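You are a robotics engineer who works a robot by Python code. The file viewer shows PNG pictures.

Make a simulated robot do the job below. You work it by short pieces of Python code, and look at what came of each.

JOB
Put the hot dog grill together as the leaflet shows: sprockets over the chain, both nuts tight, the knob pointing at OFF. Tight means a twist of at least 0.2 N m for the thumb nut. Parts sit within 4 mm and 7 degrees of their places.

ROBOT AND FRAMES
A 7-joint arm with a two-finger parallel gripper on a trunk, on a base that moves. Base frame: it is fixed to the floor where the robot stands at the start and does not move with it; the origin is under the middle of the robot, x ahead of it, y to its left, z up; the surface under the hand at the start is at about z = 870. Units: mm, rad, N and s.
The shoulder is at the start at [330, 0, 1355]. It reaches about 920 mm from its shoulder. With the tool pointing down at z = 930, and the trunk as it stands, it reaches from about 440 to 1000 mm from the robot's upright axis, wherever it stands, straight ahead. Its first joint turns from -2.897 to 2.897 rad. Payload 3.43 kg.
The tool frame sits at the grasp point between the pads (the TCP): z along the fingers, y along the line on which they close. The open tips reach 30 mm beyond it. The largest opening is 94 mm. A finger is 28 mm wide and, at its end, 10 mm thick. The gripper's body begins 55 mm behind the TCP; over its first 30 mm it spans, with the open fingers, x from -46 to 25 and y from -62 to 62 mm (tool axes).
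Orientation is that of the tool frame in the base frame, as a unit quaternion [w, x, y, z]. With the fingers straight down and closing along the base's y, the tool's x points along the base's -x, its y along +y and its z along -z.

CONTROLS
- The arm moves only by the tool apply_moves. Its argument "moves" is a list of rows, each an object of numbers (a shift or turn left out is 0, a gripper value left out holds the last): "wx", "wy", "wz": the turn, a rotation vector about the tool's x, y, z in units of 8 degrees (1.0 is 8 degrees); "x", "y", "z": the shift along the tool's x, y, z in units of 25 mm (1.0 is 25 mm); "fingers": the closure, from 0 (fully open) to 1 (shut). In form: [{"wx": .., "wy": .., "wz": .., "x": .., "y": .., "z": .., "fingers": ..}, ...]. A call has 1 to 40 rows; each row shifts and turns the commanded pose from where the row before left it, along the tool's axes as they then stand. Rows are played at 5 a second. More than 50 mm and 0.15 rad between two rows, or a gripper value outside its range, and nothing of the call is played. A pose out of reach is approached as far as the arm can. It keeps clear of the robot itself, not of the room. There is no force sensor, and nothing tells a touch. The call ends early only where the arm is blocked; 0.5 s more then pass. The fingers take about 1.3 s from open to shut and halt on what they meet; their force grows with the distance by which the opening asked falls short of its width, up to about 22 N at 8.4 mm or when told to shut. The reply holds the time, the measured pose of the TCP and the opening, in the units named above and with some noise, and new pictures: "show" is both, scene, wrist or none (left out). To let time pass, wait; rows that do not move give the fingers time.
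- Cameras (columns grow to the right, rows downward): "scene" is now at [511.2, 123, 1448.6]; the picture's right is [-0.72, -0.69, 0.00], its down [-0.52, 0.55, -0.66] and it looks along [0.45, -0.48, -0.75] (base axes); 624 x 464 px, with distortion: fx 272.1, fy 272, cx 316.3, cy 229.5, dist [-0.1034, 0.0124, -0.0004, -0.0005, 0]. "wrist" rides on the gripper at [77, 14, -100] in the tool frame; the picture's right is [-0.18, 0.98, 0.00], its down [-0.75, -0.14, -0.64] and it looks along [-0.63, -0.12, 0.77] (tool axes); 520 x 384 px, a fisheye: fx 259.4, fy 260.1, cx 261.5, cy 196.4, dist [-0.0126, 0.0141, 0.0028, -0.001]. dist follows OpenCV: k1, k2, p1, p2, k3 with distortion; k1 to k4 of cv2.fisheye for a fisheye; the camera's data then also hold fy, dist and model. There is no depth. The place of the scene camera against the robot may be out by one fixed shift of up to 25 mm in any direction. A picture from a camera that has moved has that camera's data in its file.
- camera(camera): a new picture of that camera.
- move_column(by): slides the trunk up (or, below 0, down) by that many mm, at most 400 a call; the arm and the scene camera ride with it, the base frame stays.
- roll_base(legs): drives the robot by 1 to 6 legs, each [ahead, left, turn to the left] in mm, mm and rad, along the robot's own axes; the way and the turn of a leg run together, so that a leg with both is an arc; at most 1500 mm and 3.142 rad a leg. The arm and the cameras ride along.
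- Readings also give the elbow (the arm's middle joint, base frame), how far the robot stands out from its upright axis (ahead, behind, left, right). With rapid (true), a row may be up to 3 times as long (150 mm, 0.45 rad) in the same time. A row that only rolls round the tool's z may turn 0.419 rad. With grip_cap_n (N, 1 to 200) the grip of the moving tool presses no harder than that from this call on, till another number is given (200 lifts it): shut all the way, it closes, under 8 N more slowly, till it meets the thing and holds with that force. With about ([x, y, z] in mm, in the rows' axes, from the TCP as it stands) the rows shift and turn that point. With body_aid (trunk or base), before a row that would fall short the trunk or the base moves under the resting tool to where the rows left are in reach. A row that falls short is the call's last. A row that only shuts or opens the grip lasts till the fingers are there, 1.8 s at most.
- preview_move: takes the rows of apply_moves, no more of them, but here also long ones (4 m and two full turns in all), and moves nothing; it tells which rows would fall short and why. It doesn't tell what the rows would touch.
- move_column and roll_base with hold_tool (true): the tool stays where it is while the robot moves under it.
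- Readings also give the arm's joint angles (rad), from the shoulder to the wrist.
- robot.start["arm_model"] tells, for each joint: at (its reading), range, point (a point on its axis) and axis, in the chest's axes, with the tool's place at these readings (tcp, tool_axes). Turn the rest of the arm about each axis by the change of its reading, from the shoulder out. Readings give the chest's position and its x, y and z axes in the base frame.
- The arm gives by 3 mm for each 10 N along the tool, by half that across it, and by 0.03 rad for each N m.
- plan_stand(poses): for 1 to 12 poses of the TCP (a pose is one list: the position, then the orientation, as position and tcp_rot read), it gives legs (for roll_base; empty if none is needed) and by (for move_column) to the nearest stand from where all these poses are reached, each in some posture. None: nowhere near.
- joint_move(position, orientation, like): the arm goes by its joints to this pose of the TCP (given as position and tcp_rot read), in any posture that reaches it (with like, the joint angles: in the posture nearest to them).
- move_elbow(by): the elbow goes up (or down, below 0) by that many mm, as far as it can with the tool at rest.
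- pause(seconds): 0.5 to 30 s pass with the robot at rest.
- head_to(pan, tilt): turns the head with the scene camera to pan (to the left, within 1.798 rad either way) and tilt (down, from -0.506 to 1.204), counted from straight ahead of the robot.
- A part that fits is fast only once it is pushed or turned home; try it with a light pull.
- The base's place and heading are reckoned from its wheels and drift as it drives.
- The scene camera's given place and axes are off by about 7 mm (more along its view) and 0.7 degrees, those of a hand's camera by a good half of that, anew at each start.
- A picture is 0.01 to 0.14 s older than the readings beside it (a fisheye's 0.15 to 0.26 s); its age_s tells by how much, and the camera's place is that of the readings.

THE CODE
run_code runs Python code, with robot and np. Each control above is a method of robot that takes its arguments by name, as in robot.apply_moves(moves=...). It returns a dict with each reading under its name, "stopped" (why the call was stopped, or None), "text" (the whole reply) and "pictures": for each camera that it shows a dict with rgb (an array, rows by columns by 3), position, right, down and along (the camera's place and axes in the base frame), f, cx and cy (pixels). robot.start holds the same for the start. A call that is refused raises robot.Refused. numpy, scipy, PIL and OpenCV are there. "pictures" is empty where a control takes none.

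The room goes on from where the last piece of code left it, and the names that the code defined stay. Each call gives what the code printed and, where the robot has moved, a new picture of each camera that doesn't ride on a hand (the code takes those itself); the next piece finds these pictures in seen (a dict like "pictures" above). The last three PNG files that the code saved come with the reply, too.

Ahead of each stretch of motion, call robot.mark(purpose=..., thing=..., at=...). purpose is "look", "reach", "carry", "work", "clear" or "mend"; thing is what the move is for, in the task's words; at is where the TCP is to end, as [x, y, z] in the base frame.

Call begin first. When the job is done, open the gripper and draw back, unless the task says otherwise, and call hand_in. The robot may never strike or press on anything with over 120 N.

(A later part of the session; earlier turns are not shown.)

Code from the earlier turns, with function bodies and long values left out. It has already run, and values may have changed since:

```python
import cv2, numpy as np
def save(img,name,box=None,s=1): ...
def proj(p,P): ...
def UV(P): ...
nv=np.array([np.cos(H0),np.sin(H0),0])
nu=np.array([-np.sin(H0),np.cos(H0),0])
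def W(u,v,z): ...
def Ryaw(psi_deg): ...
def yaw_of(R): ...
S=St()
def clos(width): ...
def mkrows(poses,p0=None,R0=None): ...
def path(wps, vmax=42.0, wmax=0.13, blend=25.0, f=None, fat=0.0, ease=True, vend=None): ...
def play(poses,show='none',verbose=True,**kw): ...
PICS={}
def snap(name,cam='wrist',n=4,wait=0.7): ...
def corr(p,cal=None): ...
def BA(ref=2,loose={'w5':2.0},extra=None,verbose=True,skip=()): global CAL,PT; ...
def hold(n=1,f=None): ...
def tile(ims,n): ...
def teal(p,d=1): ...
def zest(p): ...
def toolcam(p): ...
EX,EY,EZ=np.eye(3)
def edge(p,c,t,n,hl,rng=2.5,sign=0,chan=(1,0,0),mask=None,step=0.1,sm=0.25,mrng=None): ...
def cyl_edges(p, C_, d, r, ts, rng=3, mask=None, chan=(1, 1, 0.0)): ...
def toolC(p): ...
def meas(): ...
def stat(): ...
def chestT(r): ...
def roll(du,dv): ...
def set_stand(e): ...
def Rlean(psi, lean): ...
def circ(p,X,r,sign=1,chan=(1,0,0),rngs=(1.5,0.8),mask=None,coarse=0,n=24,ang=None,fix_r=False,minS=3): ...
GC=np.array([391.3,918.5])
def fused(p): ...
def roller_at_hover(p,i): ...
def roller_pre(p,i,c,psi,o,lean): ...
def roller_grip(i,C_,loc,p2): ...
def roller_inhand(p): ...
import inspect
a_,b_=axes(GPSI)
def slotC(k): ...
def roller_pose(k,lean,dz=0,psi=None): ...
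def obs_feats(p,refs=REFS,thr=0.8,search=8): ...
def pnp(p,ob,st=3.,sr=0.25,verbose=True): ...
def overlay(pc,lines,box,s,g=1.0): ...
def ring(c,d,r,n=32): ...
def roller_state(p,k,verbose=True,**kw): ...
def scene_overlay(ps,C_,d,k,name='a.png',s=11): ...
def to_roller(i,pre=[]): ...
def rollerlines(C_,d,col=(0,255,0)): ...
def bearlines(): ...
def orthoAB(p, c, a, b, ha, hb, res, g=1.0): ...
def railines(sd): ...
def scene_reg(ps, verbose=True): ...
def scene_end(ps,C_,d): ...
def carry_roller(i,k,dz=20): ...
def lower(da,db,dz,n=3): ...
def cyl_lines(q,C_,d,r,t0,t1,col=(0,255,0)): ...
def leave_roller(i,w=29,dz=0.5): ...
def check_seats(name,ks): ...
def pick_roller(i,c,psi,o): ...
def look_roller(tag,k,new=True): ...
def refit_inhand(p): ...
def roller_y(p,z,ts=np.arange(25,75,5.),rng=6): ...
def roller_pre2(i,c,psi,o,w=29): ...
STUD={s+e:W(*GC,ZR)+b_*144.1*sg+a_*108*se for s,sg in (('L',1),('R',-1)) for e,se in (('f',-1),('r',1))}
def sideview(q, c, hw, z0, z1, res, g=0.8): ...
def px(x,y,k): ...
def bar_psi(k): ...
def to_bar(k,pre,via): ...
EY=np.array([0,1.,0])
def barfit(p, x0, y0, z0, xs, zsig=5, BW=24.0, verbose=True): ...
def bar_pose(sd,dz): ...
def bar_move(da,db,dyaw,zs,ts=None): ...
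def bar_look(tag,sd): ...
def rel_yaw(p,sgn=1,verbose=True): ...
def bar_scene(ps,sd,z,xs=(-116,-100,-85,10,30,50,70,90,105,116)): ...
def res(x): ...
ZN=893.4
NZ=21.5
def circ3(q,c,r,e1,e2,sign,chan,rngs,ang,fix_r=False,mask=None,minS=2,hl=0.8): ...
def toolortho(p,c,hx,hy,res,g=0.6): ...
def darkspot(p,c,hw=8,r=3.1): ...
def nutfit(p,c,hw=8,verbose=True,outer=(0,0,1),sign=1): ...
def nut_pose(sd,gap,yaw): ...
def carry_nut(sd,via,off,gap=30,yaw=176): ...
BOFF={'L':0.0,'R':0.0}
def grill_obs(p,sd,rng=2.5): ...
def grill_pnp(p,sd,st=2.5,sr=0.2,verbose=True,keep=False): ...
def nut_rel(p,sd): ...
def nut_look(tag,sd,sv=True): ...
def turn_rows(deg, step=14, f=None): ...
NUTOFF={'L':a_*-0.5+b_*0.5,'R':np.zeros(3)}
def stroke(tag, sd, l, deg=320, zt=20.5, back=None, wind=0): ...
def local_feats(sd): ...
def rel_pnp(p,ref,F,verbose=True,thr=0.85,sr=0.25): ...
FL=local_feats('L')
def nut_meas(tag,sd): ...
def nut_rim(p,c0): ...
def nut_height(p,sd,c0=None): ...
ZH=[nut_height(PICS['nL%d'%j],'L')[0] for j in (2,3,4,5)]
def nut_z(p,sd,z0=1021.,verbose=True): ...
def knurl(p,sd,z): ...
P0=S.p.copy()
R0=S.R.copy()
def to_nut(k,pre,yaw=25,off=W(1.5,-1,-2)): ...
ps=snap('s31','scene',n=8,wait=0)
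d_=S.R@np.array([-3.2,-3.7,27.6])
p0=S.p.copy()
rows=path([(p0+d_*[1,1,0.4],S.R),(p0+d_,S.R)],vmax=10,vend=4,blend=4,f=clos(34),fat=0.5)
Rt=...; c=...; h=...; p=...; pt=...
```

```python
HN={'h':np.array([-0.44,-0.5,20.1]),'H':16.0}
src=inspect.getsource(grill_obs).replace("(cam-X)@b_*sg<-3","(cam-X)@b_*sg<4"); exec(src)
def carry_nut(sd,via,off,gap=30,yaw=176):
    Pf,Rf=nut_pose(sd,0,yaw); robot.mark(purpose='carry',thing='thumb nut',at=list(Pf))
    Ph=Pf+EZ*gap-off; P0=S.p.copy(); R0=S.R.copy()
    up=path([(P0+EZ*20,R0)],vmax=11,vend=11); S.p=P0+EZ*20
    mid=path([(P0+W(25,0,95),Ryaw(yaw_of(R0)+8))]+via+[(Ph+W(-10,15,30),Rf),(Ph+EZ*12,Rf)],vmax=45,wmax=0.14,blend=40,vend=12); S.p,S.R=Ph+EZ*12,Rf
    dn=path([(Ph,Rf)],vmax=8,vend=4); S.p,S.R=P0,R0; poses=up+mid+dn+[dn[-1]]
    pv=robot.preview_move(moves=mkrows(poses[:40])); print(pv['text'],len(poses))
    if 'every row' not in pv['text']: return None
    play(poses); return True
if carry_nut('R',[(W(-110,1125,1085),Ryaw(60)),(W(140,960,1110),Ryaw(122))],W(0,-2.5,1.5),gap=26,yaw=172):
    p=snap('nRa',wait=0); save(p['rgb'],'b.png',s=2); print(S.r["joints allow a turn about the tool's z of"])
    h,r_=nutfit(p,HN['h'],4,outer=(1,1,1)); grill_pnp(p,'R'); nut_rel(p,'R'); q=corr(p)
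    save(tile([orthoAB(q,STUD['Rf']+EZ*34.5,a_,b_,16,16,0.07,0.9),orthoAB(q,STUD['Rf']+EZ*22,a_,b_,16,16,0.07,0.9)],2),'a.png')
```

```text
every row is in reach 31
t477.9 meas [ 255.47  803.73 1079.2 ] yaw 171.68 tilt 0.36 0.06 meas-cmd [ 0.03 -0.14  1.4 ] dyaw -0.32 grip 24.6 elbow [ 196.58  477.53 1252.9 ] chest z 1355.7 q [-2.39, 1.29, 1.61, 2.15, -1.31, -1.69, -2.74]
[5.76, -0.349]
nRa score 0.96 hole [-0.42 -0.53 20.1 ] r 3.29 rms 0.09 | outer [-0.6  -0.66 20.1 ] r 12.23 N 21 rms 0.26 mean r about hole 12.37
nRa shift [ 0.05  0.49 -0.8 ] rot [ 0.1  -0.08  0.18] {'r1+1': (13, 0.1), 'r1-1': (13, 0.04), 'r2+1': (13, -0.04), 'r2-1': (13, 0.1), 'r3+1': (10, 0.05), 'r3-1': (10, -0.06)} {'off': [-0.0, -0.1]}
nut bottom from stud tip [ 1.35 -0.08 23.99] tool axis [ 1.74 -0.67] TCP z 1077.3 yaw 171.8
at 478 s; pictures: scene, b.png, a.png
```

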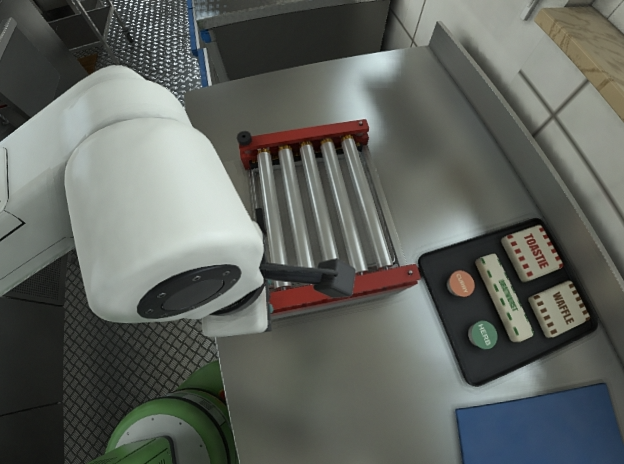

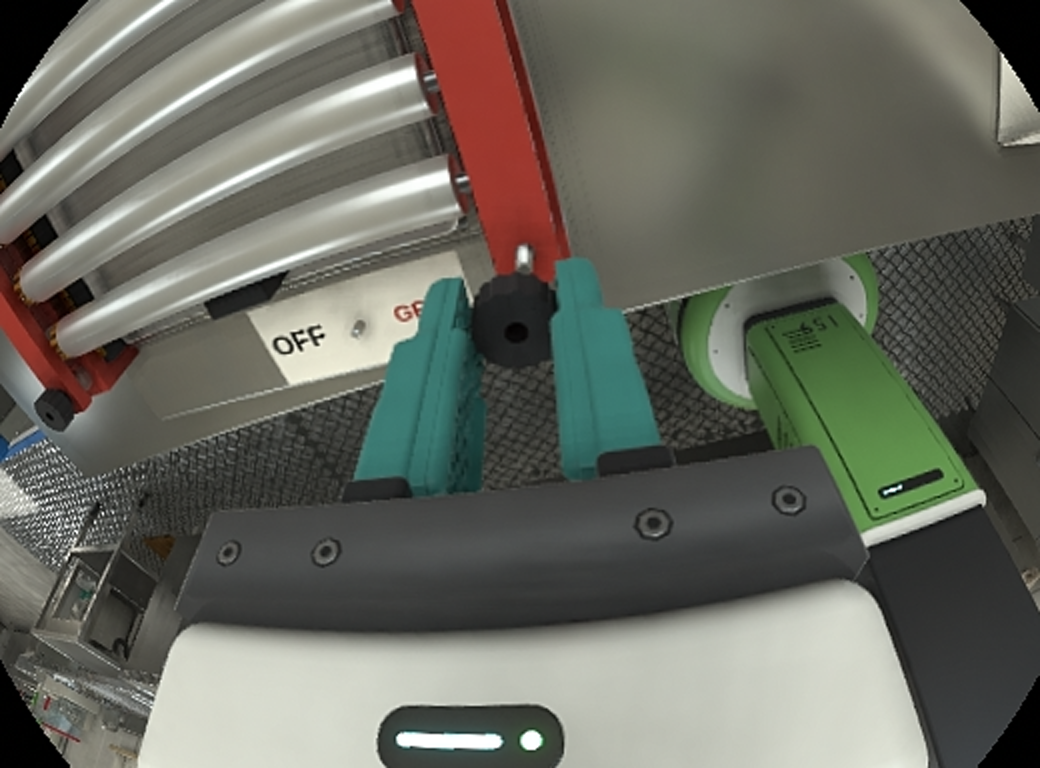

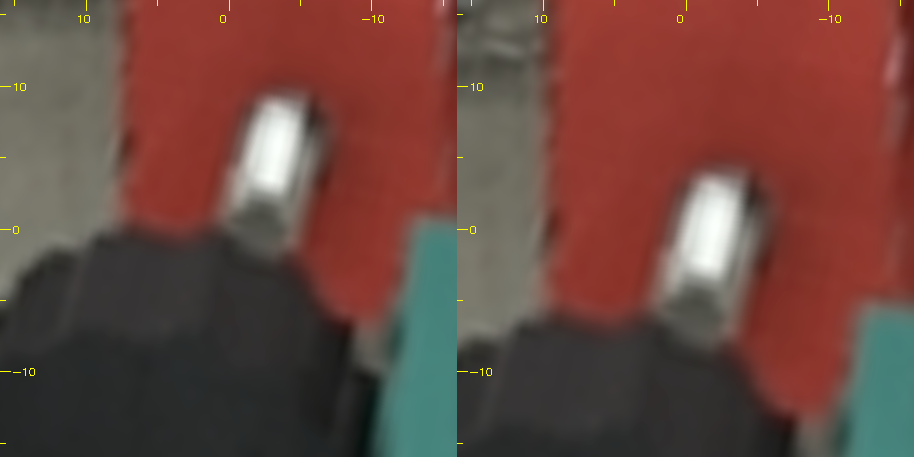

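```python
def grill_obs(p,sd,rng=2.5):
    q=corr(p); mk=teal(p,2); h,w_=mk.shape; cons=[]; cam=np.array(q['position'])
    def vis(X):
        uv=proj(q,X)[0]
        return 6<uv[0]<w_-6 and 6<uv[1]<h-6 and np.hypot(uv[0]-260,uv[1]-192)<280 and (X-cam)@q['along']>0 and not(80<uv[0]<440 and uv[1]>250-(uv[0]-107)*0.11) and not mk[int(uv[1]),int(uv[0])] and np.hypot(uv[0]-258,uv[1]-160)>27
    for k in range(1,6):
        ts=[t for t in np.arange(-108,109,18) if vis(slotC(k)+b_*t+a_*12) and vis(slotC(k)+b_*t-a_*12)]
        for t,s_,o,nn in cyl_edges(q,slotC(k),b_,12.5,ts,rng,mk,(1,1,1)):
            c=slotC(k)+b_*t; cons.append(('r%d%+d'%(k,s_),c+nn*12.5,nn,proj(q,c+nn*(12.5+o))[0],0.5))
    c0=STUD[sd+'f']+a_*108+EZ*22+b_*BOFF[sd]
    for x in np.arange(-116,60,6):
        for sg in (1,-1):
            X=c0+a_*x+b_*12*sg
            if vis(X) and (cam-X)@b_*sg<-8:
                o,s=edge(q,X,a_,b_*sg,2,rng,-1,(1,-1,0),mask=mk)
                if o is not None and s>14: cons.append(('bar',X,b_*sg,proj(q,X+b_*sg*o)[0],0.25))
    return cons
BOFF['R']=0.0
grill_pnp(p,'R'); nut_rel(p,'R'); q=corr(p)
save(tile([orthoAB(q,STUD['Rf']+EZ*34.5,a_,b_,16,16,0.07,0.9),orthoAB(q,STUD['Rf']+EZ*22,a_,b_,16,16,0.07,0.9)],2),'a.png')
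```

```text
nRa shift [-0.77  3.15 -0.8 ] rot [ 0.1  -0.34  0.2 ] {'r1+1': (13, 0.03), 'r1-1': (13, 0.07), 'r2+1': (13, -0.01), 'r2-1': (13, 0.07), 'r3+1': (9, 0.07), 'r3-1': (9, -0.07), 'bar': (16, -0.01)} {'off': [1.7, -0.2]}
nut bottom from stud tip [ 1.13  2.57 23.65] tool axis [1.47 1.98] TCP z 1076.9 yaw 171.8
at 478 s; pictures: a.png
```

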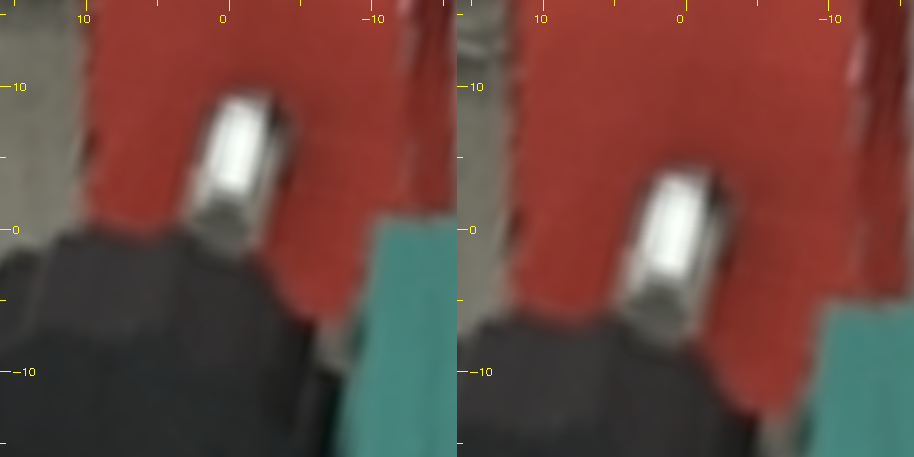

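```python
p0=S.p.copy(); dl=-a_*1.3-b_*2.0
play([(p0+dl*t-EZ*z,S.R,None) for t,z in ((0.5,4),(1,11),(1,17),(1,21),(1,22.3),(1,22.3))])
def nut_look(tag,sd,sv=True):
    p=snap(tag,wait=0); h,r_=nutfit(p,HN['h'],4,verbose=False,outer=(1,1,1)); print('hole in hand',h.round(2)); grill_pnp(p,sd); nb=nut_rel(p,sd)
    if sv: save(p['rgb'],'b.png',box=(160,60,380,260),s=4)
    return p,nb
p,nb=nut_look('nRb','R')
```

```text
t479.2 meas [ 253.29  800.11 1056.  ] yaw 171.64 tilt 0.24 0.08 meas-cmd [-0.25 -2.31  0.5 ] dyaw -0.36 grip 24.6 elbow [ 193.91  477.04 1238.9 ] chest z 1355.7 q [-2.41, 1.26, 1.66, 2.14, -1.26, -1.67, -2.72]
hole in hand [-0.44 -0.53 20.1 ]
nRb shift [-0.99  3.02  0.1 ] rot [ 0.12 -0.27  0.04] {'r1+1': (13, 0.01), 'r1-1': (13, 0.05), 'r2+1': (12, -0.01), 'r2-1': (12, 0.08), 'r3+1': (7, 0.06), 'r3-1': (7, -0.1), 'bar': (15, 0.03)} {'off': [1.9, -0.2]}
nut bottom from stud tip [-1.23  1.25  1.63] tool axis [-0.88  0.67] TCP z 1054.9 yaw 171.7
at 479 s; pictures: scene, b.png
```

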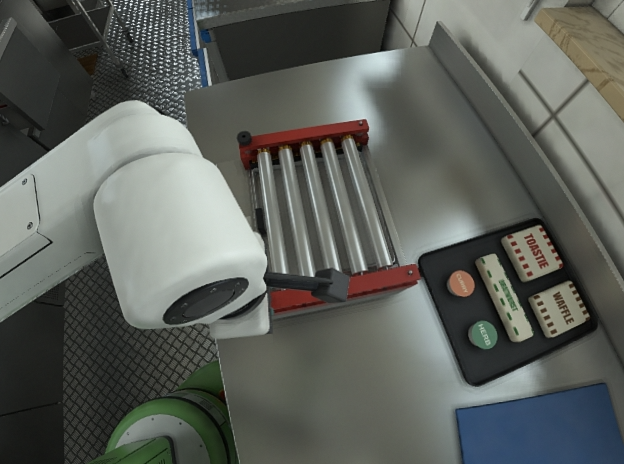

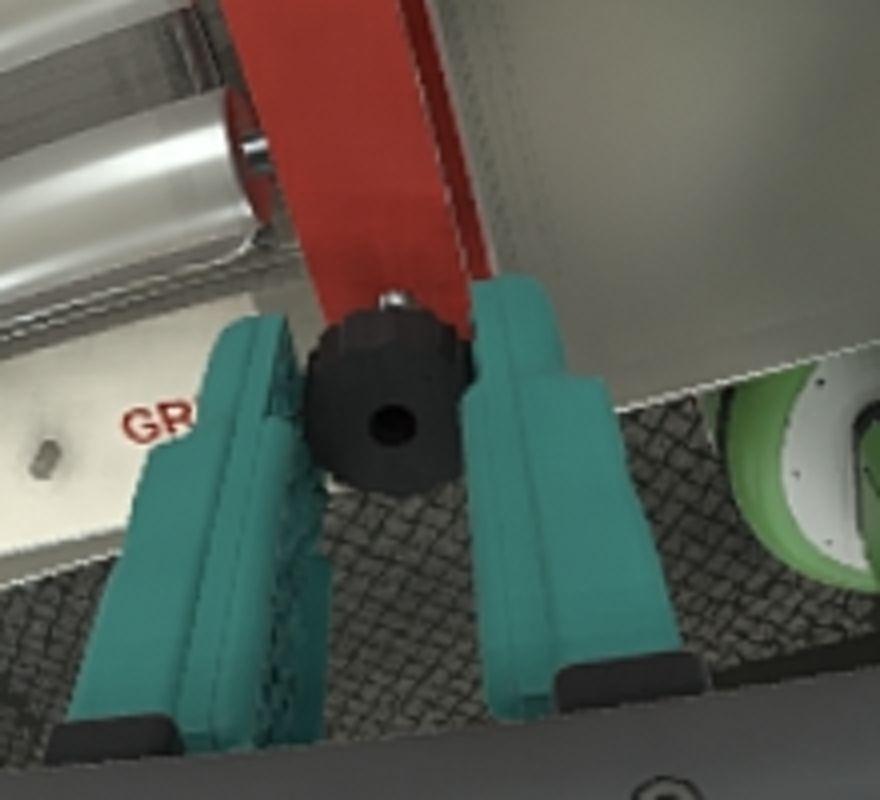

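```python
p0=S.p.copy(); dl=a_*0.9-b_*0.9
play([(p0+dl*t-EZ*z,S.R,None) for t,z in ((1,0.3),(1,1.5),(1,3.3),(1,5.5),(1,5.5))]); p,nb=nut_look('nRc','R')
```

```text
t480.6 meas [ 252.79  800.68 1052.2 ] yaw 171.64 tilt 0.24 0.08 meas-cmd [ 0.21 -2.57  2.2 ] dyaw -0.36 grip 24.6 elbow [ 192.17  473.88 1236.1 ] chest z 1355.7 q [-2.41, 1.25, 1.66, 2.14, -1.25, -1.66, -2.72]
hole in hand [-0.45 -0.52 20.1 ]
nRc shift [-1.19  3.01 -0.7 ] rot [ 0.1  -0.24  0.16] {'r1+1': (13, 0.02), 'r1-1': (13, 0.03), 'r2+1': (12, -0.0), 'r2-1': (12, 0.06), 'r3+1': (6, 0.08), 'r3-1': (6, -0.07), 'bar': (14, -0.01)} {'off': [2.0, -0.3]}
nut bottom from stud tip [-0.64  1.04 -3.52] tool axis [-0.28  0.45] TCP z 1049.8 yaw 171.7
at 481 s; pictures: scene, b.png
```

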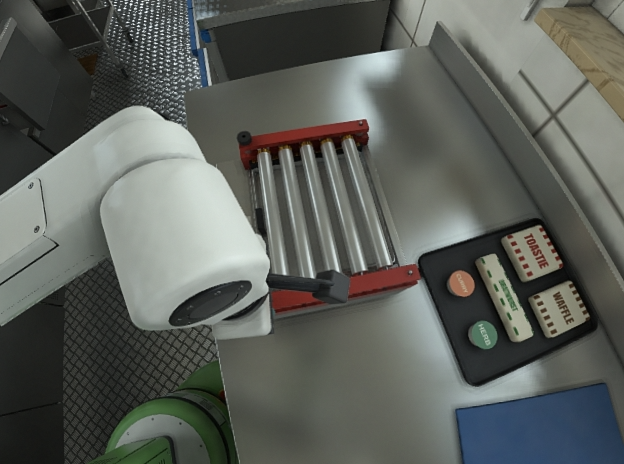

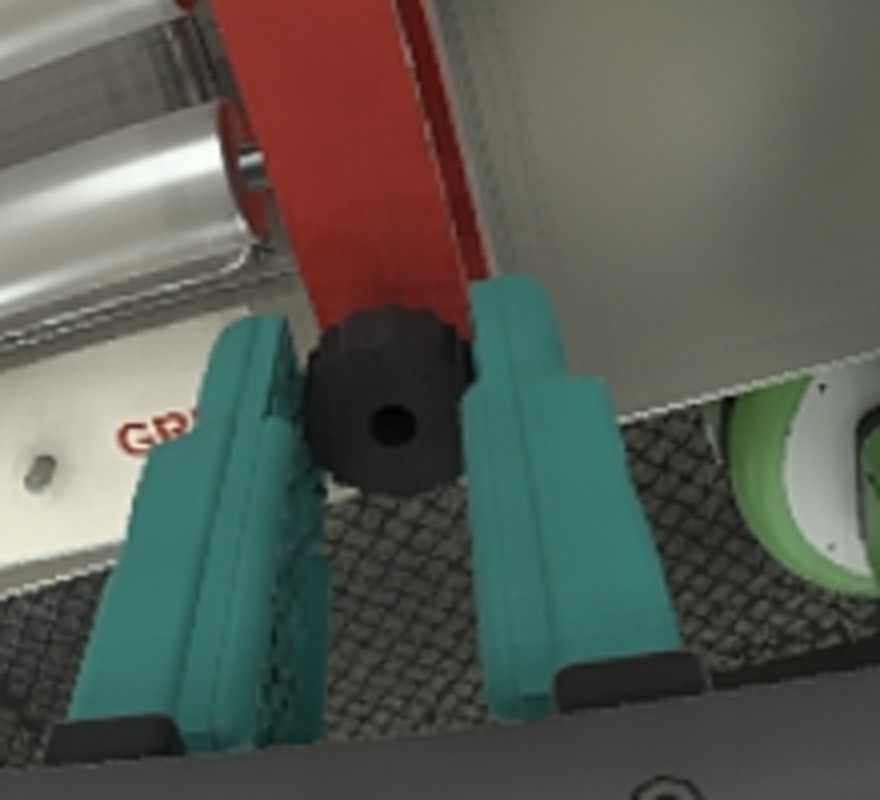

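```python
p0=S.p.copy()
play([(p0-EZ*z,S.R,None) for z in (2.5,5,7.5,9.5,11.5,11.5,11.5)]); p,nb=nut_look('nRd','R')
print('cmd-true z: before %.1f now %.1f'%(p0[2]-toolC(PICS['nRc'])[0][2],S.p[2]-toolC(p)[0][2]))
```

```text
t482.0 meas [ 252.9   799.52 1043.2 ] yaw 171.53 tilt 0.29 -0.39 meas-cmd [ 0.32 -3.73  4.7 ] dyaw -0.47 grip 24.6 elbow [ 190.6  479.4 1238.2] chest z 1357.0 q [-2.41, 1.25, 1.68, 2.13, -1.24, -1.65, -2.72]
hole in hand [-0.58 -0.51 20.1 ]
nRd shift [ 0.1   0.01 -1.66] rot [0.14 0.01 0.06] {'r1+1': (13, 0.1), 'r1-1': (13, -0.02), 'r2+1': (11, -0.04), 'r2-1': (11, 0.1), 'r3+1': (6, 0.03), 'r3-1': (6, -0.04), 'bar': (8, 0.05)} {'off': [-1.2, 0.1]}
nut bottom from stud tip [ -1.23  -3.56 -10.2 ] tool axis [-0.76 -4.18] TCP z 1043.1 yaw 171.7
cmd-true z: before 0.2 now -4.6
at 482 s; pictures: scene, b.png
```

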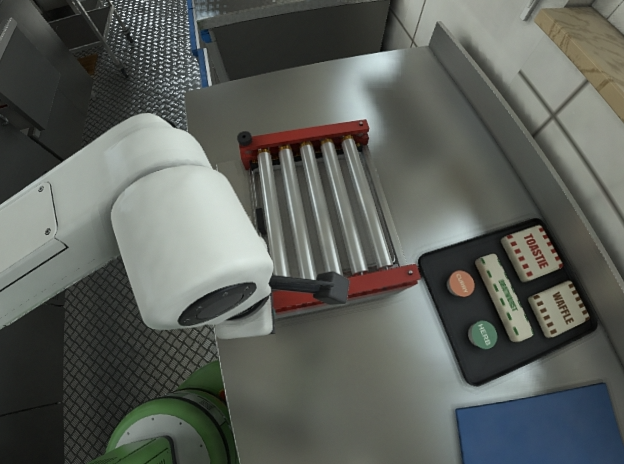

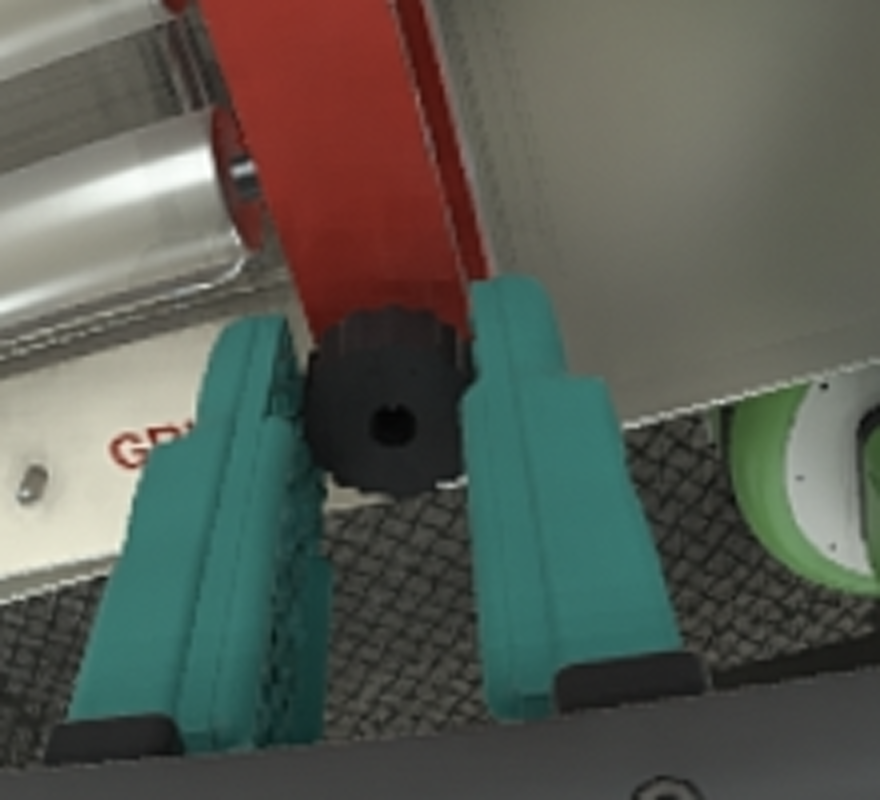

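```python
FR=[(W(*PT['off']),12),(W(*GC,975)-a_*103+b_*5,12),(W(361,764,941.5),8)]+[(slotC(k)-b_*126+EZ*4,9) for k in (1,2)]+[(slotC(k)+b_*122+EZ*8,14) for k in (1,2)]+[(STUD['Lf']+EZ*37,16)]
rel_pnp(PICS['nRd'],PICS['nRc'],FR); nut_rel(PICS['nRd'],'R')
robot.mark(purpose='work',thing='thumb nut',at=list(S.p))
rows=turn_rows(-315,step=18); play(rows+[rows[-1]]); snap('nR1e',wait=0)
P1=S.p+EZ*3.5; rows=[(P1,S.R,clos(33))]*3; play(rows,verbose=False)
rows=turn_rows(315,step=22); play(rows+[rows[-1]]*2)
p=snap('nR1',wait=0); rel_pnp(p,PICS['nRc'],FR); NUTOFF['R']=a_*-0.3+b_*0.7
for n in ('nRd','nR1'): nut_z(PICS[n],'R',1023.5)
z,l=nut_height(p,'R'); save(p['rgb'],'b.png',s=2)
```

```text
nRd 6 [0.94, 0.99, 0.97, 0.99, 1.0, 0.98] res [0.05 0.88 0.03 0.03 0.   0.08] e [ 2.09  4.59 -1.32 -0.1  -0.16  0.05]
nut bottom from stud tip [ -1.33   1.12 -10.18] tool axis [-0.9   0.53] TCP z 1043.1 yaw 171.7
t486.2 meas [ 253.41  800.83 1042.3 ] yaw -142.91 tilt 0.37 -0.49 meas-cmd [ 0.84 -2.42  3.8 ] dyaw 0.09 grip 24.6 elbow [ 237.66  508.41 1393.6 ] chest z 1356.5 q [-2.25, 1.72, 2.01, 2.12, -1.46, -1.13, 2.63]
t490.5 meas [ 252.21  800.63 1044.  ] yaw 171.89 tilt 0.24 0.08 meas-cmd [-0.37 -2.62  2.  ] dyaw -0.11 grip 33.5 elbow [ 194.72  476.43 1248.2 ] chest z 1355.2 q [-2.4, 1.29, 1.7, 2.13, -1.26, -1.61, -2.74]
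nR1 6 [0.98, 0.99, 0.98, 0.99, 0.99, 0.98] res [0.09 1.19 0.09 0.04 0.02 0.07] e [ 0.12  3.16 -0.61 -0.01 -0.16  0.14]
nRd z 1023.95 far 1024.26 near 1023.49 54 45
nR1 z 1023.13 far 1023.32 near 1022.84 60 45
nR1 rim in tool [-1.96 -0.79 20.5 ] 78 nut top z 1023.76 side miss 0.10 stud in tool [-0.09 -0.33 17.65]
at 491 s; pictures: scene, b.png
```

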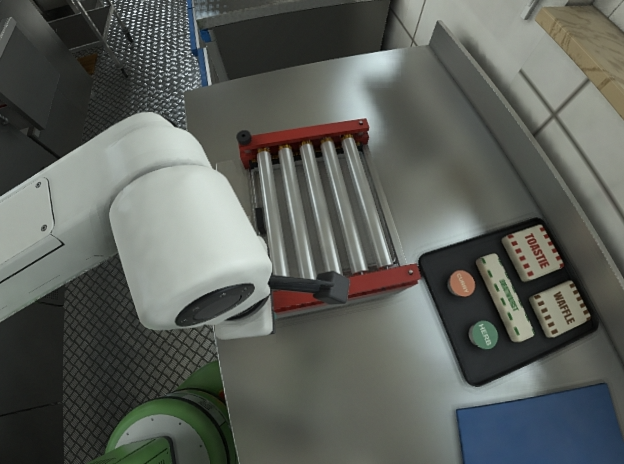

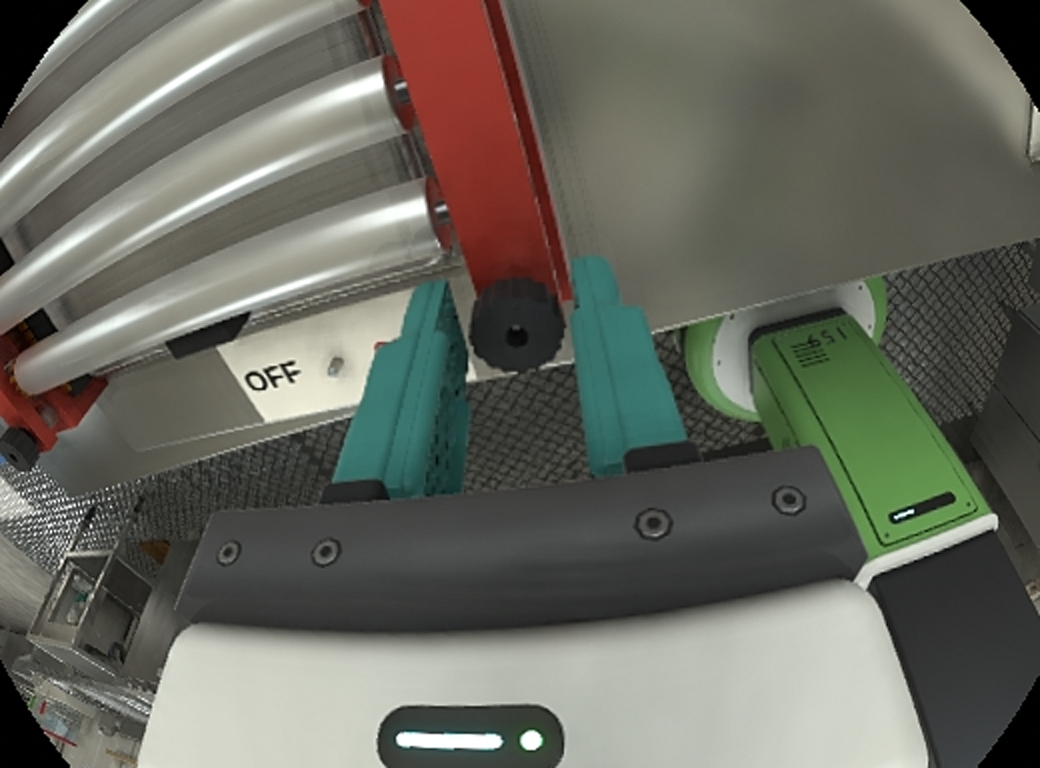

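```python
def nut_meas(tag,sd):
    p=snap(tag,wait=0); rel_pnp(p,PICS['nR1'],FR); z=nut_z(p,sd,ZH[-1]-0.5)[0]; pt,Rt=toolC(p); l=Rt.T@(np.r_[(STUD[sd+'f']+NUTOFF[sd])[:2],z]-pt); print('nut in tool',l.round(2)); return p,z,l
ZH=[1023.13]; pt,Rt=toolC(PICS['nR1']); l=Rt.T@(np.r_[(STUD['Rf']+NUTOFF['R'])[:2],ZH[0]]-pt); print(l)
for j in (2,3,4):
    p,z,l=stroke('nR%d'%j,'R',l,deg=300,zt=20.0); ZH.append(z)
    if ZH[-2]-ZH[-1]<0.5 or np.abs(l[:2]).max()>2.8: break
print(np.round(ZH,2)); save(p['rgb'],'b.png',s=2)
```

```text
[-0.09 -0.33 18.28]
t495.3 meas [ 254.22  801.11 1045.6 ] yaw -128.51 tilt 0.64 0.07 meas-cmd [ 1.58 -1.92  1.88] dyaw -0.51 grip 24.8 elbow [ 233.93  501.77 1391.8 ] chest z 1357.4 q [-2.26, 1.7, 2.0, 2.12, -1.45, -1.14, 2.38]
nR2 6 [0.98, 0.99, 0.99, 0.99, 1.0, 0.99] res [0.07 0.27 0.13 0.02 0.01 0.08] e [ 1.06  3.12 -1.69  0.03 -0.3  -0.14]
nR2 z 1022.50 far 1022.86 near 1021.96 60 45
nut in tool [ 0.52 -1.38 21.47]
t504.2 meas [ 252.2   801.52 1043.1 ] yaw -128.51 tilt 0.11 -0.23 meas-cmd [-1.26 -1.88  0.85] dyaw -0.51 grip 25.0 elbow [ 233.97  504.86 1391.3 ] chest z 1352.7 q [-2.26, 1.72, 2.0, 2.12, -1.46, -1.13, 2.39]
nR3 6 [0.98, 1.0, 0.99, 1.0, 1.0, 0.99] res [0.03 0.27 0.08 0.06 0.07 0.04] e [ 0.77  2.39 -0.03 -0.11 -0.2  -0.1 ]
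nR3 z 1021.84 far 1022.16 near 1021.37 60 45
nut in tool [-0.46 -0.39 19.54]
t513.0 meas [ 254.3   801.51 1041.9 ] yaw -128.26 tilt 0.29 -0.38 meas-cmd [ 0.7  -1.38 -0.81] dyaw -0.26 grip 25.0 elbow [ 234.72  505.27 1392.1 ] chest z 1357.3 q [-2.26, 1.7, 2.0, 2.12, -1.45, -1.14, 2.38]
nR4 6 [0.99, 1.0, 0.99, 0.99, 1.0, 0.98] res [0.03 0.43 0.04 0.03 0.05 0.09] e [ 0.22  3.06 -0.58 -0.02 -0.27  0.1 ]
nR4 z 1020.70 far 1020.99 near 1020.27 60 45
nut in tool [ 0.36  0.06 22.05]
[1023.13 1022.5  1021.84 1020.7 ]
at 517 s; pictures: scene, b.png
```

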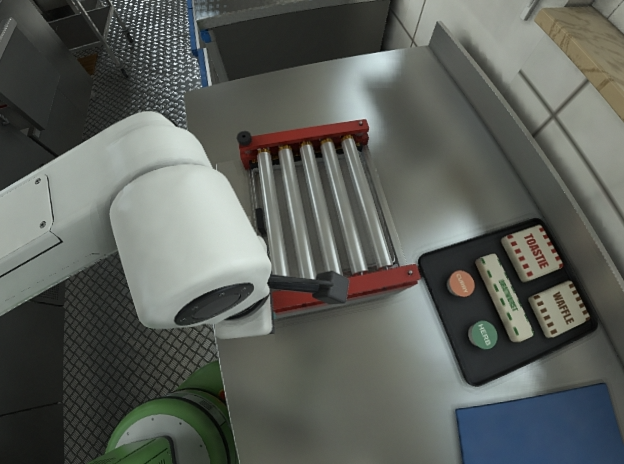

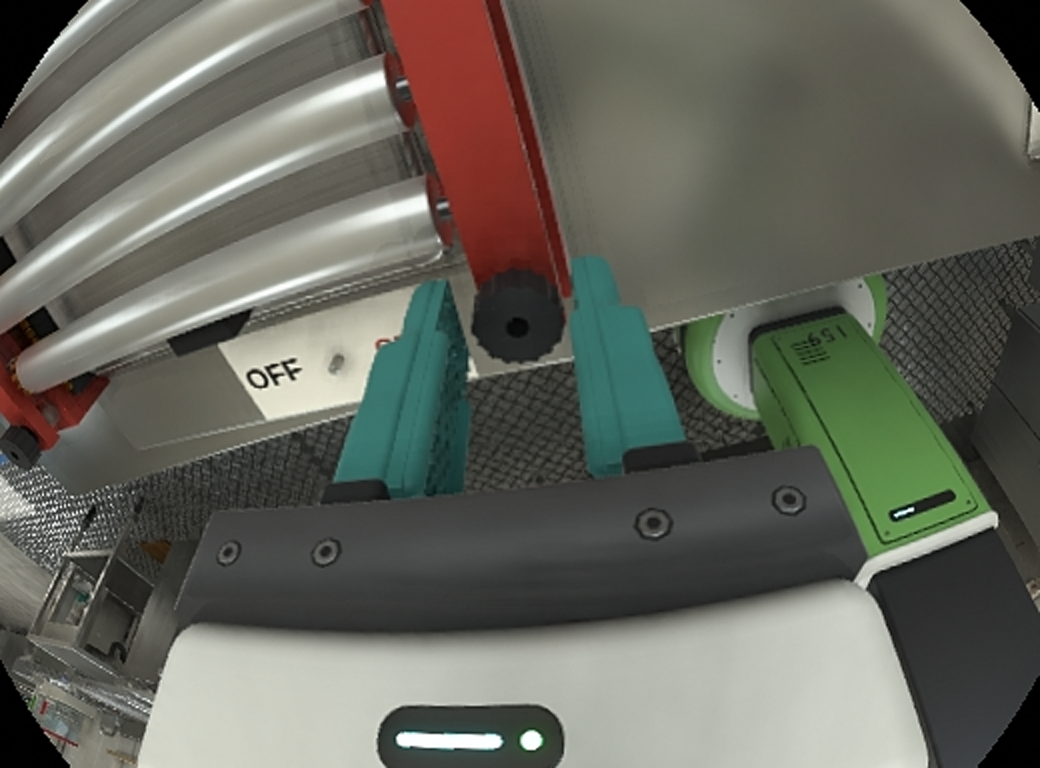

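```python
def knurl_tool(p):
    q=toolcam(p); c,No,eo=nut_rim(p,[0,-0.4,20.5]); mk=teal(p,1); T_=[];R_=[]
    for t in np.radians(np.arange(130,245,1.0)):
        n_=EX*np.cos(t)+EY*np.sin(t); o,s=edge(q,c+n_*12.6,np.cross(EZ,n_),n_,0.2,1.4,1,(1,1,1),mask=mk,sm=0.2)
        if o is not None and s>8: T_.append(t); R_.append(o)
    T_=np.array(T_);R_=np.array(R_); A_=np.c_[np.cos(16*T_),np.sin(16*T_),np.cos(T_),np.sin(T_),np.ones(len(T_))]; x=np.linalg.lstsq(A_,R_,rcond=None)[0]
    return round(float(np.hypot(x[0],x[1])),2),round(float(np.degrees(np.arctan2(x[1],x[0]))/16),1),len(T_)
print('left test',knurl_tool(PICS['nL7a']),knurl_tool(PICS['nL7b']))
d=S.R@np.array([0,0,l[2]-20.0]); play([(S.p+d,S.R,None),(S.p+d,S.R,1.0)]+[(S.p+d,S.R,None)],verbose=False); pa=snap('nR5a',wait=0)
rows=turn_rows(-281,step=18); play(rows+[rows[-1]]); pb=snap('nR5b',wait=0)
rows=turn_rows(-34,step=9); play(rows+[rows[-1]]*2); pc_=snap('nR5c',wait=0)
print([knurl_tool(x) for x in (pa,pb,pc_)])
save(tile([toolortho(x,[0,0,20.5],20,20,0.1,0.5) for x in (pa,pb,pc_)],3),'a.png'); save(pc_['rgb'],'b.png',s=2)
```

```text
left test (0.23, -8.1, 89) (0.13, 1.0, 87)
t522.1 meas [ 252.38  800.99 1040.4 ] yaw -109.62 tilt 0.39 -0.26 meas-cmd [-1.21 -1.9  -0.26] dyaw -0.62 grip 25.2 elbow [ 240.03  503.39 1388.2 ] chest z 1352.7 q [-2.26, 1.71, 2.0, 2.12, -1.46, -1.14, 2.05]
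t523.5 meas [ 253.77  801.1  1041.1 ] yaw -143.02 tilt 0.39 -0.24 meas-cmd [ 0.17 -1.79  0.44] dyaw -0.02 grip 25.2 elbow [ 239.35  506.82 1399.4 ] chest z 1355.2 q [-2.24, 1.73, 2.02, 2.12, -1.46, -1.11, 2.63]
[(0.39, 2.2, 92), (0.22, -3.9, 94), (0.29, 3.6, 87)]
at 524 s; pictures: scene, a.png, b.png
```

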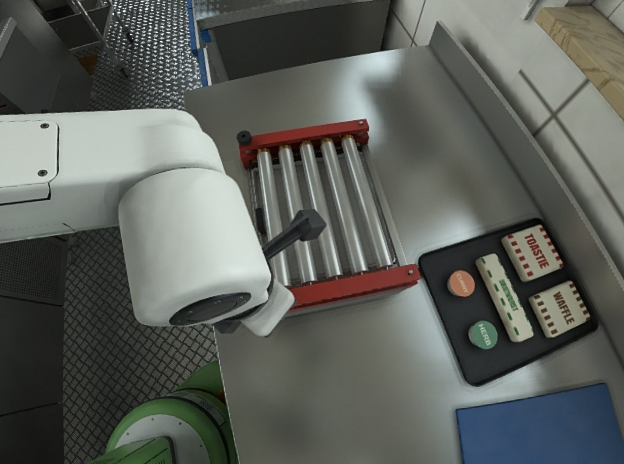

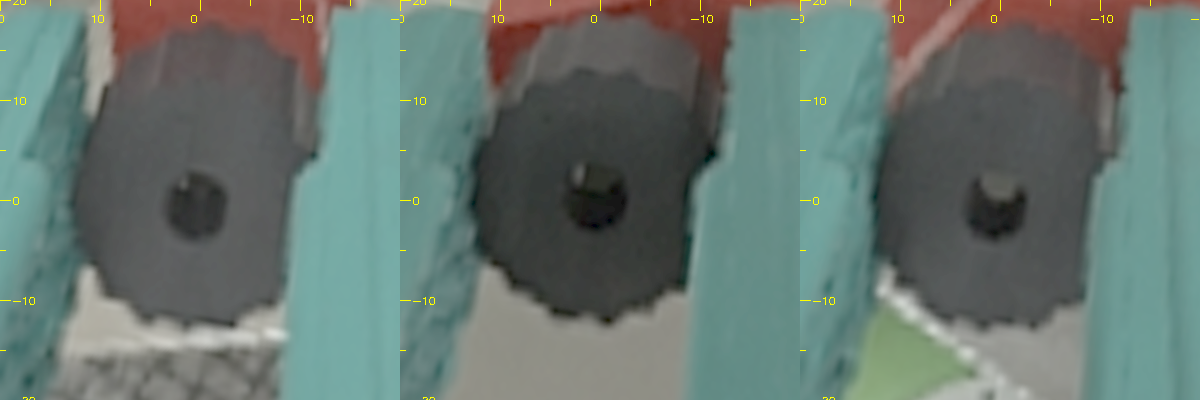

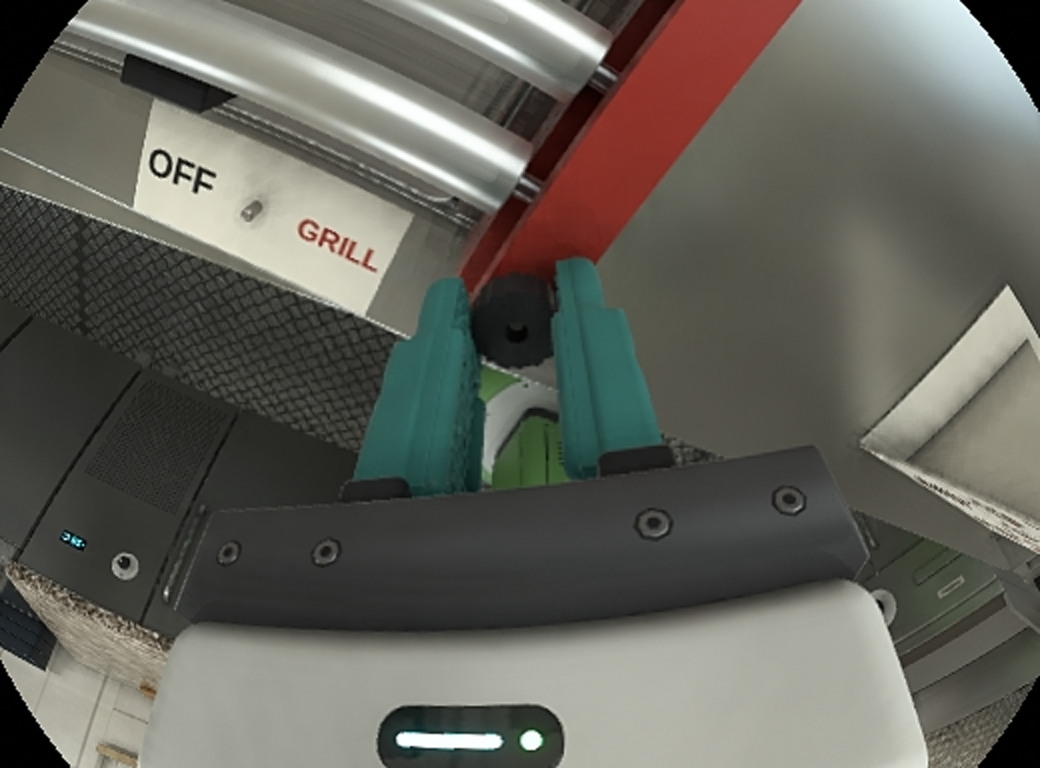

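```python
rows=[(S.p.copy(),S.R.copy(),clos(33))]+turn_rows(124,step=22); play(rows,verbose=False)
play([(S.p,S.R,1.0),(S.p,S.R,None)],verbose=False); pa=snap('nR6a',wait=0)
rows=turn_rows(-56,step=12); play(rows+[rows[-1]]*2); pb=snap('nR6b',wait=0)
rows=turn_rows(-34,step=9); play(rows+[rows[-1]]*2); pc_=snap('nR6c',wait=0)
print([knurl_tool(x) for x in (pa,pb,pc_,PICS['nR5b'])])
save(tile([toolortho(x,[0,0,20.5],20,20,0.1,0.5) for x in (pa,pb,pc_,PICS['nR5b'])],4),'a.png')
```

```text
t528.7 meas [ 253.95  800.79 1041.1 ] yaw -75.26 tilt 0.04 -0.36 meas-cmd [ 0.36 -2.1   0.44] dyaw -0.26 grip 25.1 elbow [ 234.    497.52 1376.5 ] chest z 1352.4 q [-2.28, 1.67, 1.96, 2.12, -1.44, -1.19, 1.47]
t530.2 meas [ 254.49  800.98 1041.6 ] yaw -109.21 tilt 0.24 -0.09 meas-cmd [ 0.89 -1.91  0.94] dyaw -0.21 grip 25.1 elbow [ 236.27  503.19 1385.3 ] chest z 1352.9 q [-2.27, 1.7, 1.98, 2.12, -1.46, -1.15, 2.05]
[(0.38, -2.2, 90), (0.31, 8.3, 88), (0.25, -4.0, 94), (0.22, -3.9, 94)]
at 530 s; pictures: scene, a.png
```

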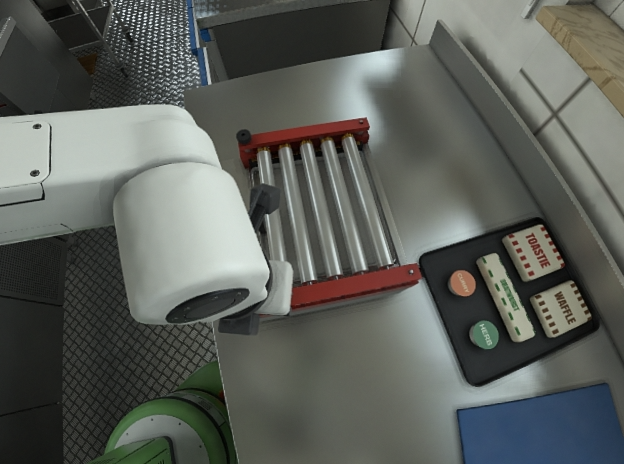

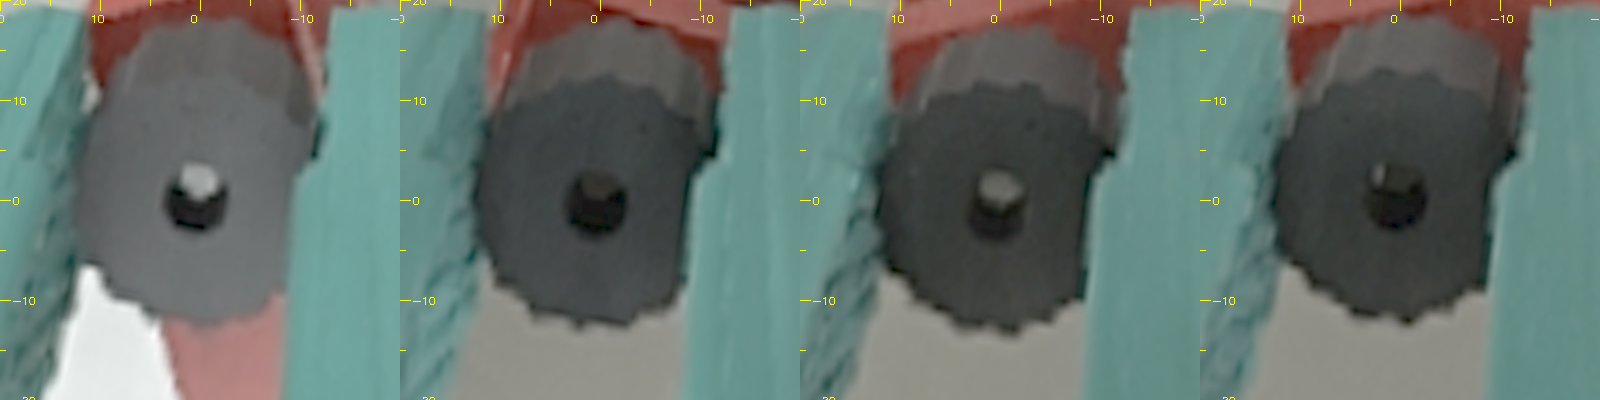

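```python
def vis_list(c,lim=14):
    vis=[]
    for n,pp in PICS.items():
        if pp['cam']!='wrist': continue
        q=corr(pp); uv=proj(q,np.array([c]))[0]; h,w_=pp['rgb'].shape[:2]
        if lim<uv[0]<w_-lim and lim<uv[1]<((245-(uv[0]-107)*0.11) if uv[0]<440 and uv[0]>80 else 330) and np.hypot(uv[0]-260,uv[1]-192)<275 and (c-q['position'])@q['along']>0 and not teal(pp,5)[int(uv[1]),int(uv[0])]: vis.append((round(np.linalg.norm(c-q['position'])),n))
    return sorted(vis)
KN=np.array([-362,1275,897.]); v1=vis_list(W(*KN)); print(v1[:12])
ims=[]
for D,n in v1[:8]:
    im=orthoAB(corr(PICS[n]),W(*KN),nv,nu,36,32,0.2,0.55); cv2.putText(im,n,(60,50),0,0.6,(0,255,0),1); ims.append(im); print(n,(UV(corr(PICS[n])['position'])[0]-KN).round(0))
save(tile(ims,4),'a.png')
SH=np.array([361,764,941.5]); v2=vis_list(W(*SH)); print(v2[:30])
ims=[]
for n in ('r5i','r5a','r4i','r3i','nR5c','nR1','nLk','nLi','barBo','L2p'):
    im=orthoAB(corr(PICS[n]),W(*SH)+EZ*0,a_,b_,18,18,0.12,1.2); cv2.putText(im,n,(60,50),0,0.6,(0,255,0),1); ims.append(im); print(n,(np.array([a_,b_,EZ])@(corr(PICS[n])['position']-W(*SH))).round(0))
save(tile(ims,4),'b.png')
```

```text
[(282, 'b4c'), (296, 'b4h'), (316, 'b3c'), (323, 'b3h'), (446, 'b1c'), (454, 'b1h'), (458, 'b0c'), (458, 'b0g'), (467, 'b0h'), (470, 'w5'), (706, 'w3'), (753, 'R5p')]
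b4c [254. -19. 121.]
b4h [255. -22. 149.]
b3c [290. -21. 124.]
b3h [286. -24. 147.]
b1c [ 405. -145.  118.]
b1h [ 404. -146.  147.]
b0c [ 402. -182.  122.]
b0g [ 402. -182.  122.]
[(212, 'nR6a'), (216, 'nR5b'), (217, 'nR6c'), (222, 'r5i'), (228, 'nR4e'), (228, 'r5b'), (229, 'nR3e'), (231, 'nR2e'), (234, 'r5a'), (236, 'r4i'), (237, 'nR5c'), (238, 'nR1e'), (249, 'r4a'), (253, 'r3i'), (259, 'r3b'), (262, 'nR1'), (262, 'nR3'), (263, 'L1p'), (263, 'nR4'), (263, 'nRd'), (263, 'r3a'), (264, 'nR2'), (265, 'nR5a'), (267, 'L1i'), (269, 'nRc'), (269, 'r2i'), (271, 'L2m0'), (271, 'L2m1'), (271, 'L2m2'), (272, 'L2i')]
r5i [ 86. 116. 168.]
r5a [ 83. 114. 187.]
r4i [117. 116. 168.]
r3i [146. 116. 171.]
nR5c [114. -66. 197.]
nR1 [ 120. -122.  199.]
nLk [123. 172. 200.]
nLi [-33. 199. 202.]
barBo [ 41. 198. 221.]
L2p [ 39. 200. 175.]
at 530 s; pictures: a.png, b.png
```

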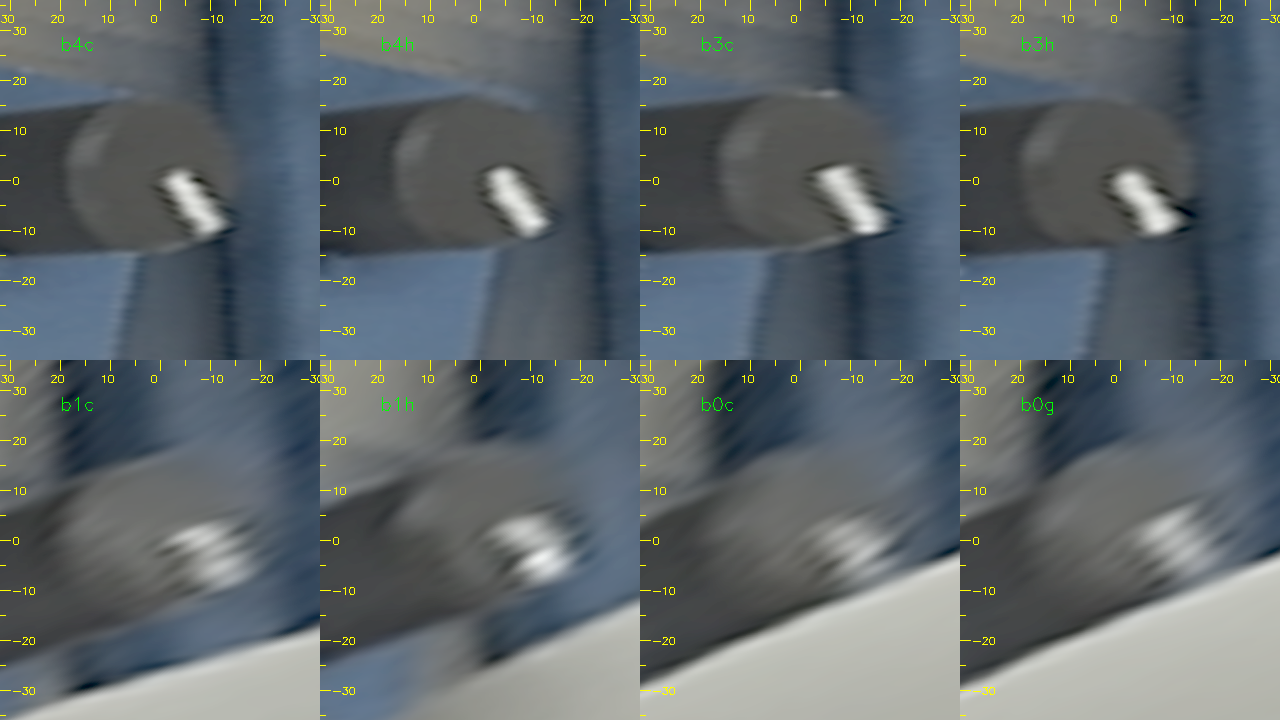

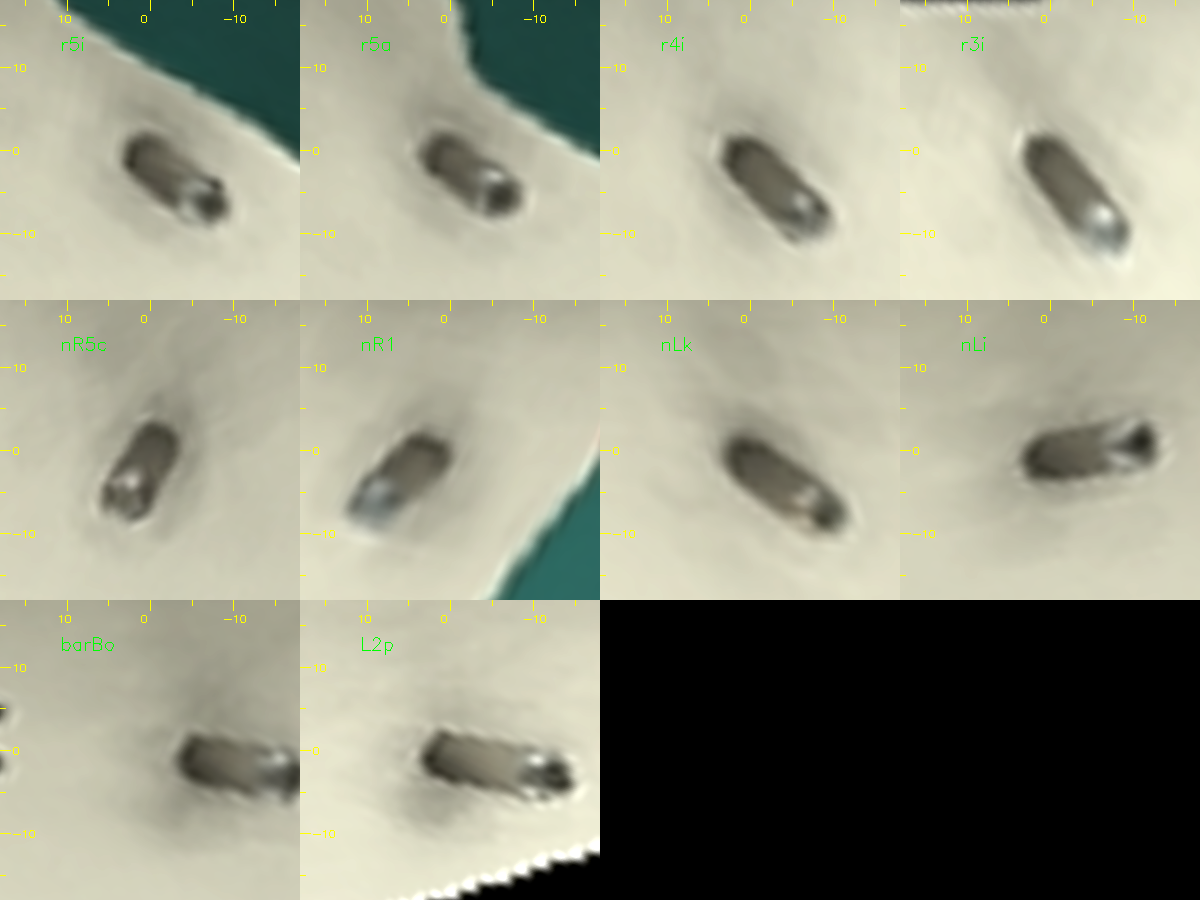

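```python
robot.mark(purpose='clear',thing='thumb nut',at=list(S.p+EZ*50))
P0=S.p.copy(); R0=S.R.copy()
play([(P0,R0,clos(36)),(P0+EZ*6,R0,None),(P0+EZ*18,R0,None),(P0+EZ*34,R0,None)],verbose=False)
KN=np.array([-360.5,1276.5,897.5]); R=Ryaw(37); Pg=W(*KN)+EZ*19.5; robot.mark(purpose='reach',thing='knob',at=list(Pg)); Ph=Pg+EZ*32-W(0,-3,-2.5)
poses=path([(S.p+W(-20,25,25),Ryaw(-102)),(W(100,990,1105),Ryaw(-58)),(W(-130,1170,1085),Ryaw(-5)),(Ph+W(45,-20,85),R),(Ph+EZ*18,R)],vmax=47,wmax=0.14,blend=45,f=clos(46),fat=0.3,vend=14)
sp,sR=S.p,S.R; S.p,S.R=Ph+EZ*18,R; poses+=path([(Ph,R)],vmax=10,vend=5); S.p,S.R=sp,sR; poses+=[poses[-1]]
pv=robot.preview_move(moves=mkrows(poses[:40])); print(pv['text'],len(poses))
if 'every row' in pv['text']:
    play(poses); p=snap('knh',wait=0); save(p['rgb'],'b.png',s=2); pt,Rt=fused(p); c=Rt.T@(W(*KN)-pt); print(c); save(toolortho(p,c,30,28,0.08,0.55),'a.png')
    ps=snap('s32','scene',n=8,wait=0); save(ps['rgb'],'c.png',box=(200,100,440,340),s=4)
```

```text
every row is in reach 27
t537.8 meas [-363.64 1273.39  949.5 ] yaw 36.52 tilt 0.26 -0.02 meas-cmd [-3.14 -6.11 -2.  ] dyaw -0.48 grip 46.0 elbow [-122.13 1059.59 1223.9 ] chest z 1353.4 q [0.04, 1.19, 1.38, 0.72, -1.17, -1.41, -1.39]
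[-4.54  0.48 51.92]
at 538 s; pictures: scene, b.png, a.png, c.png
```

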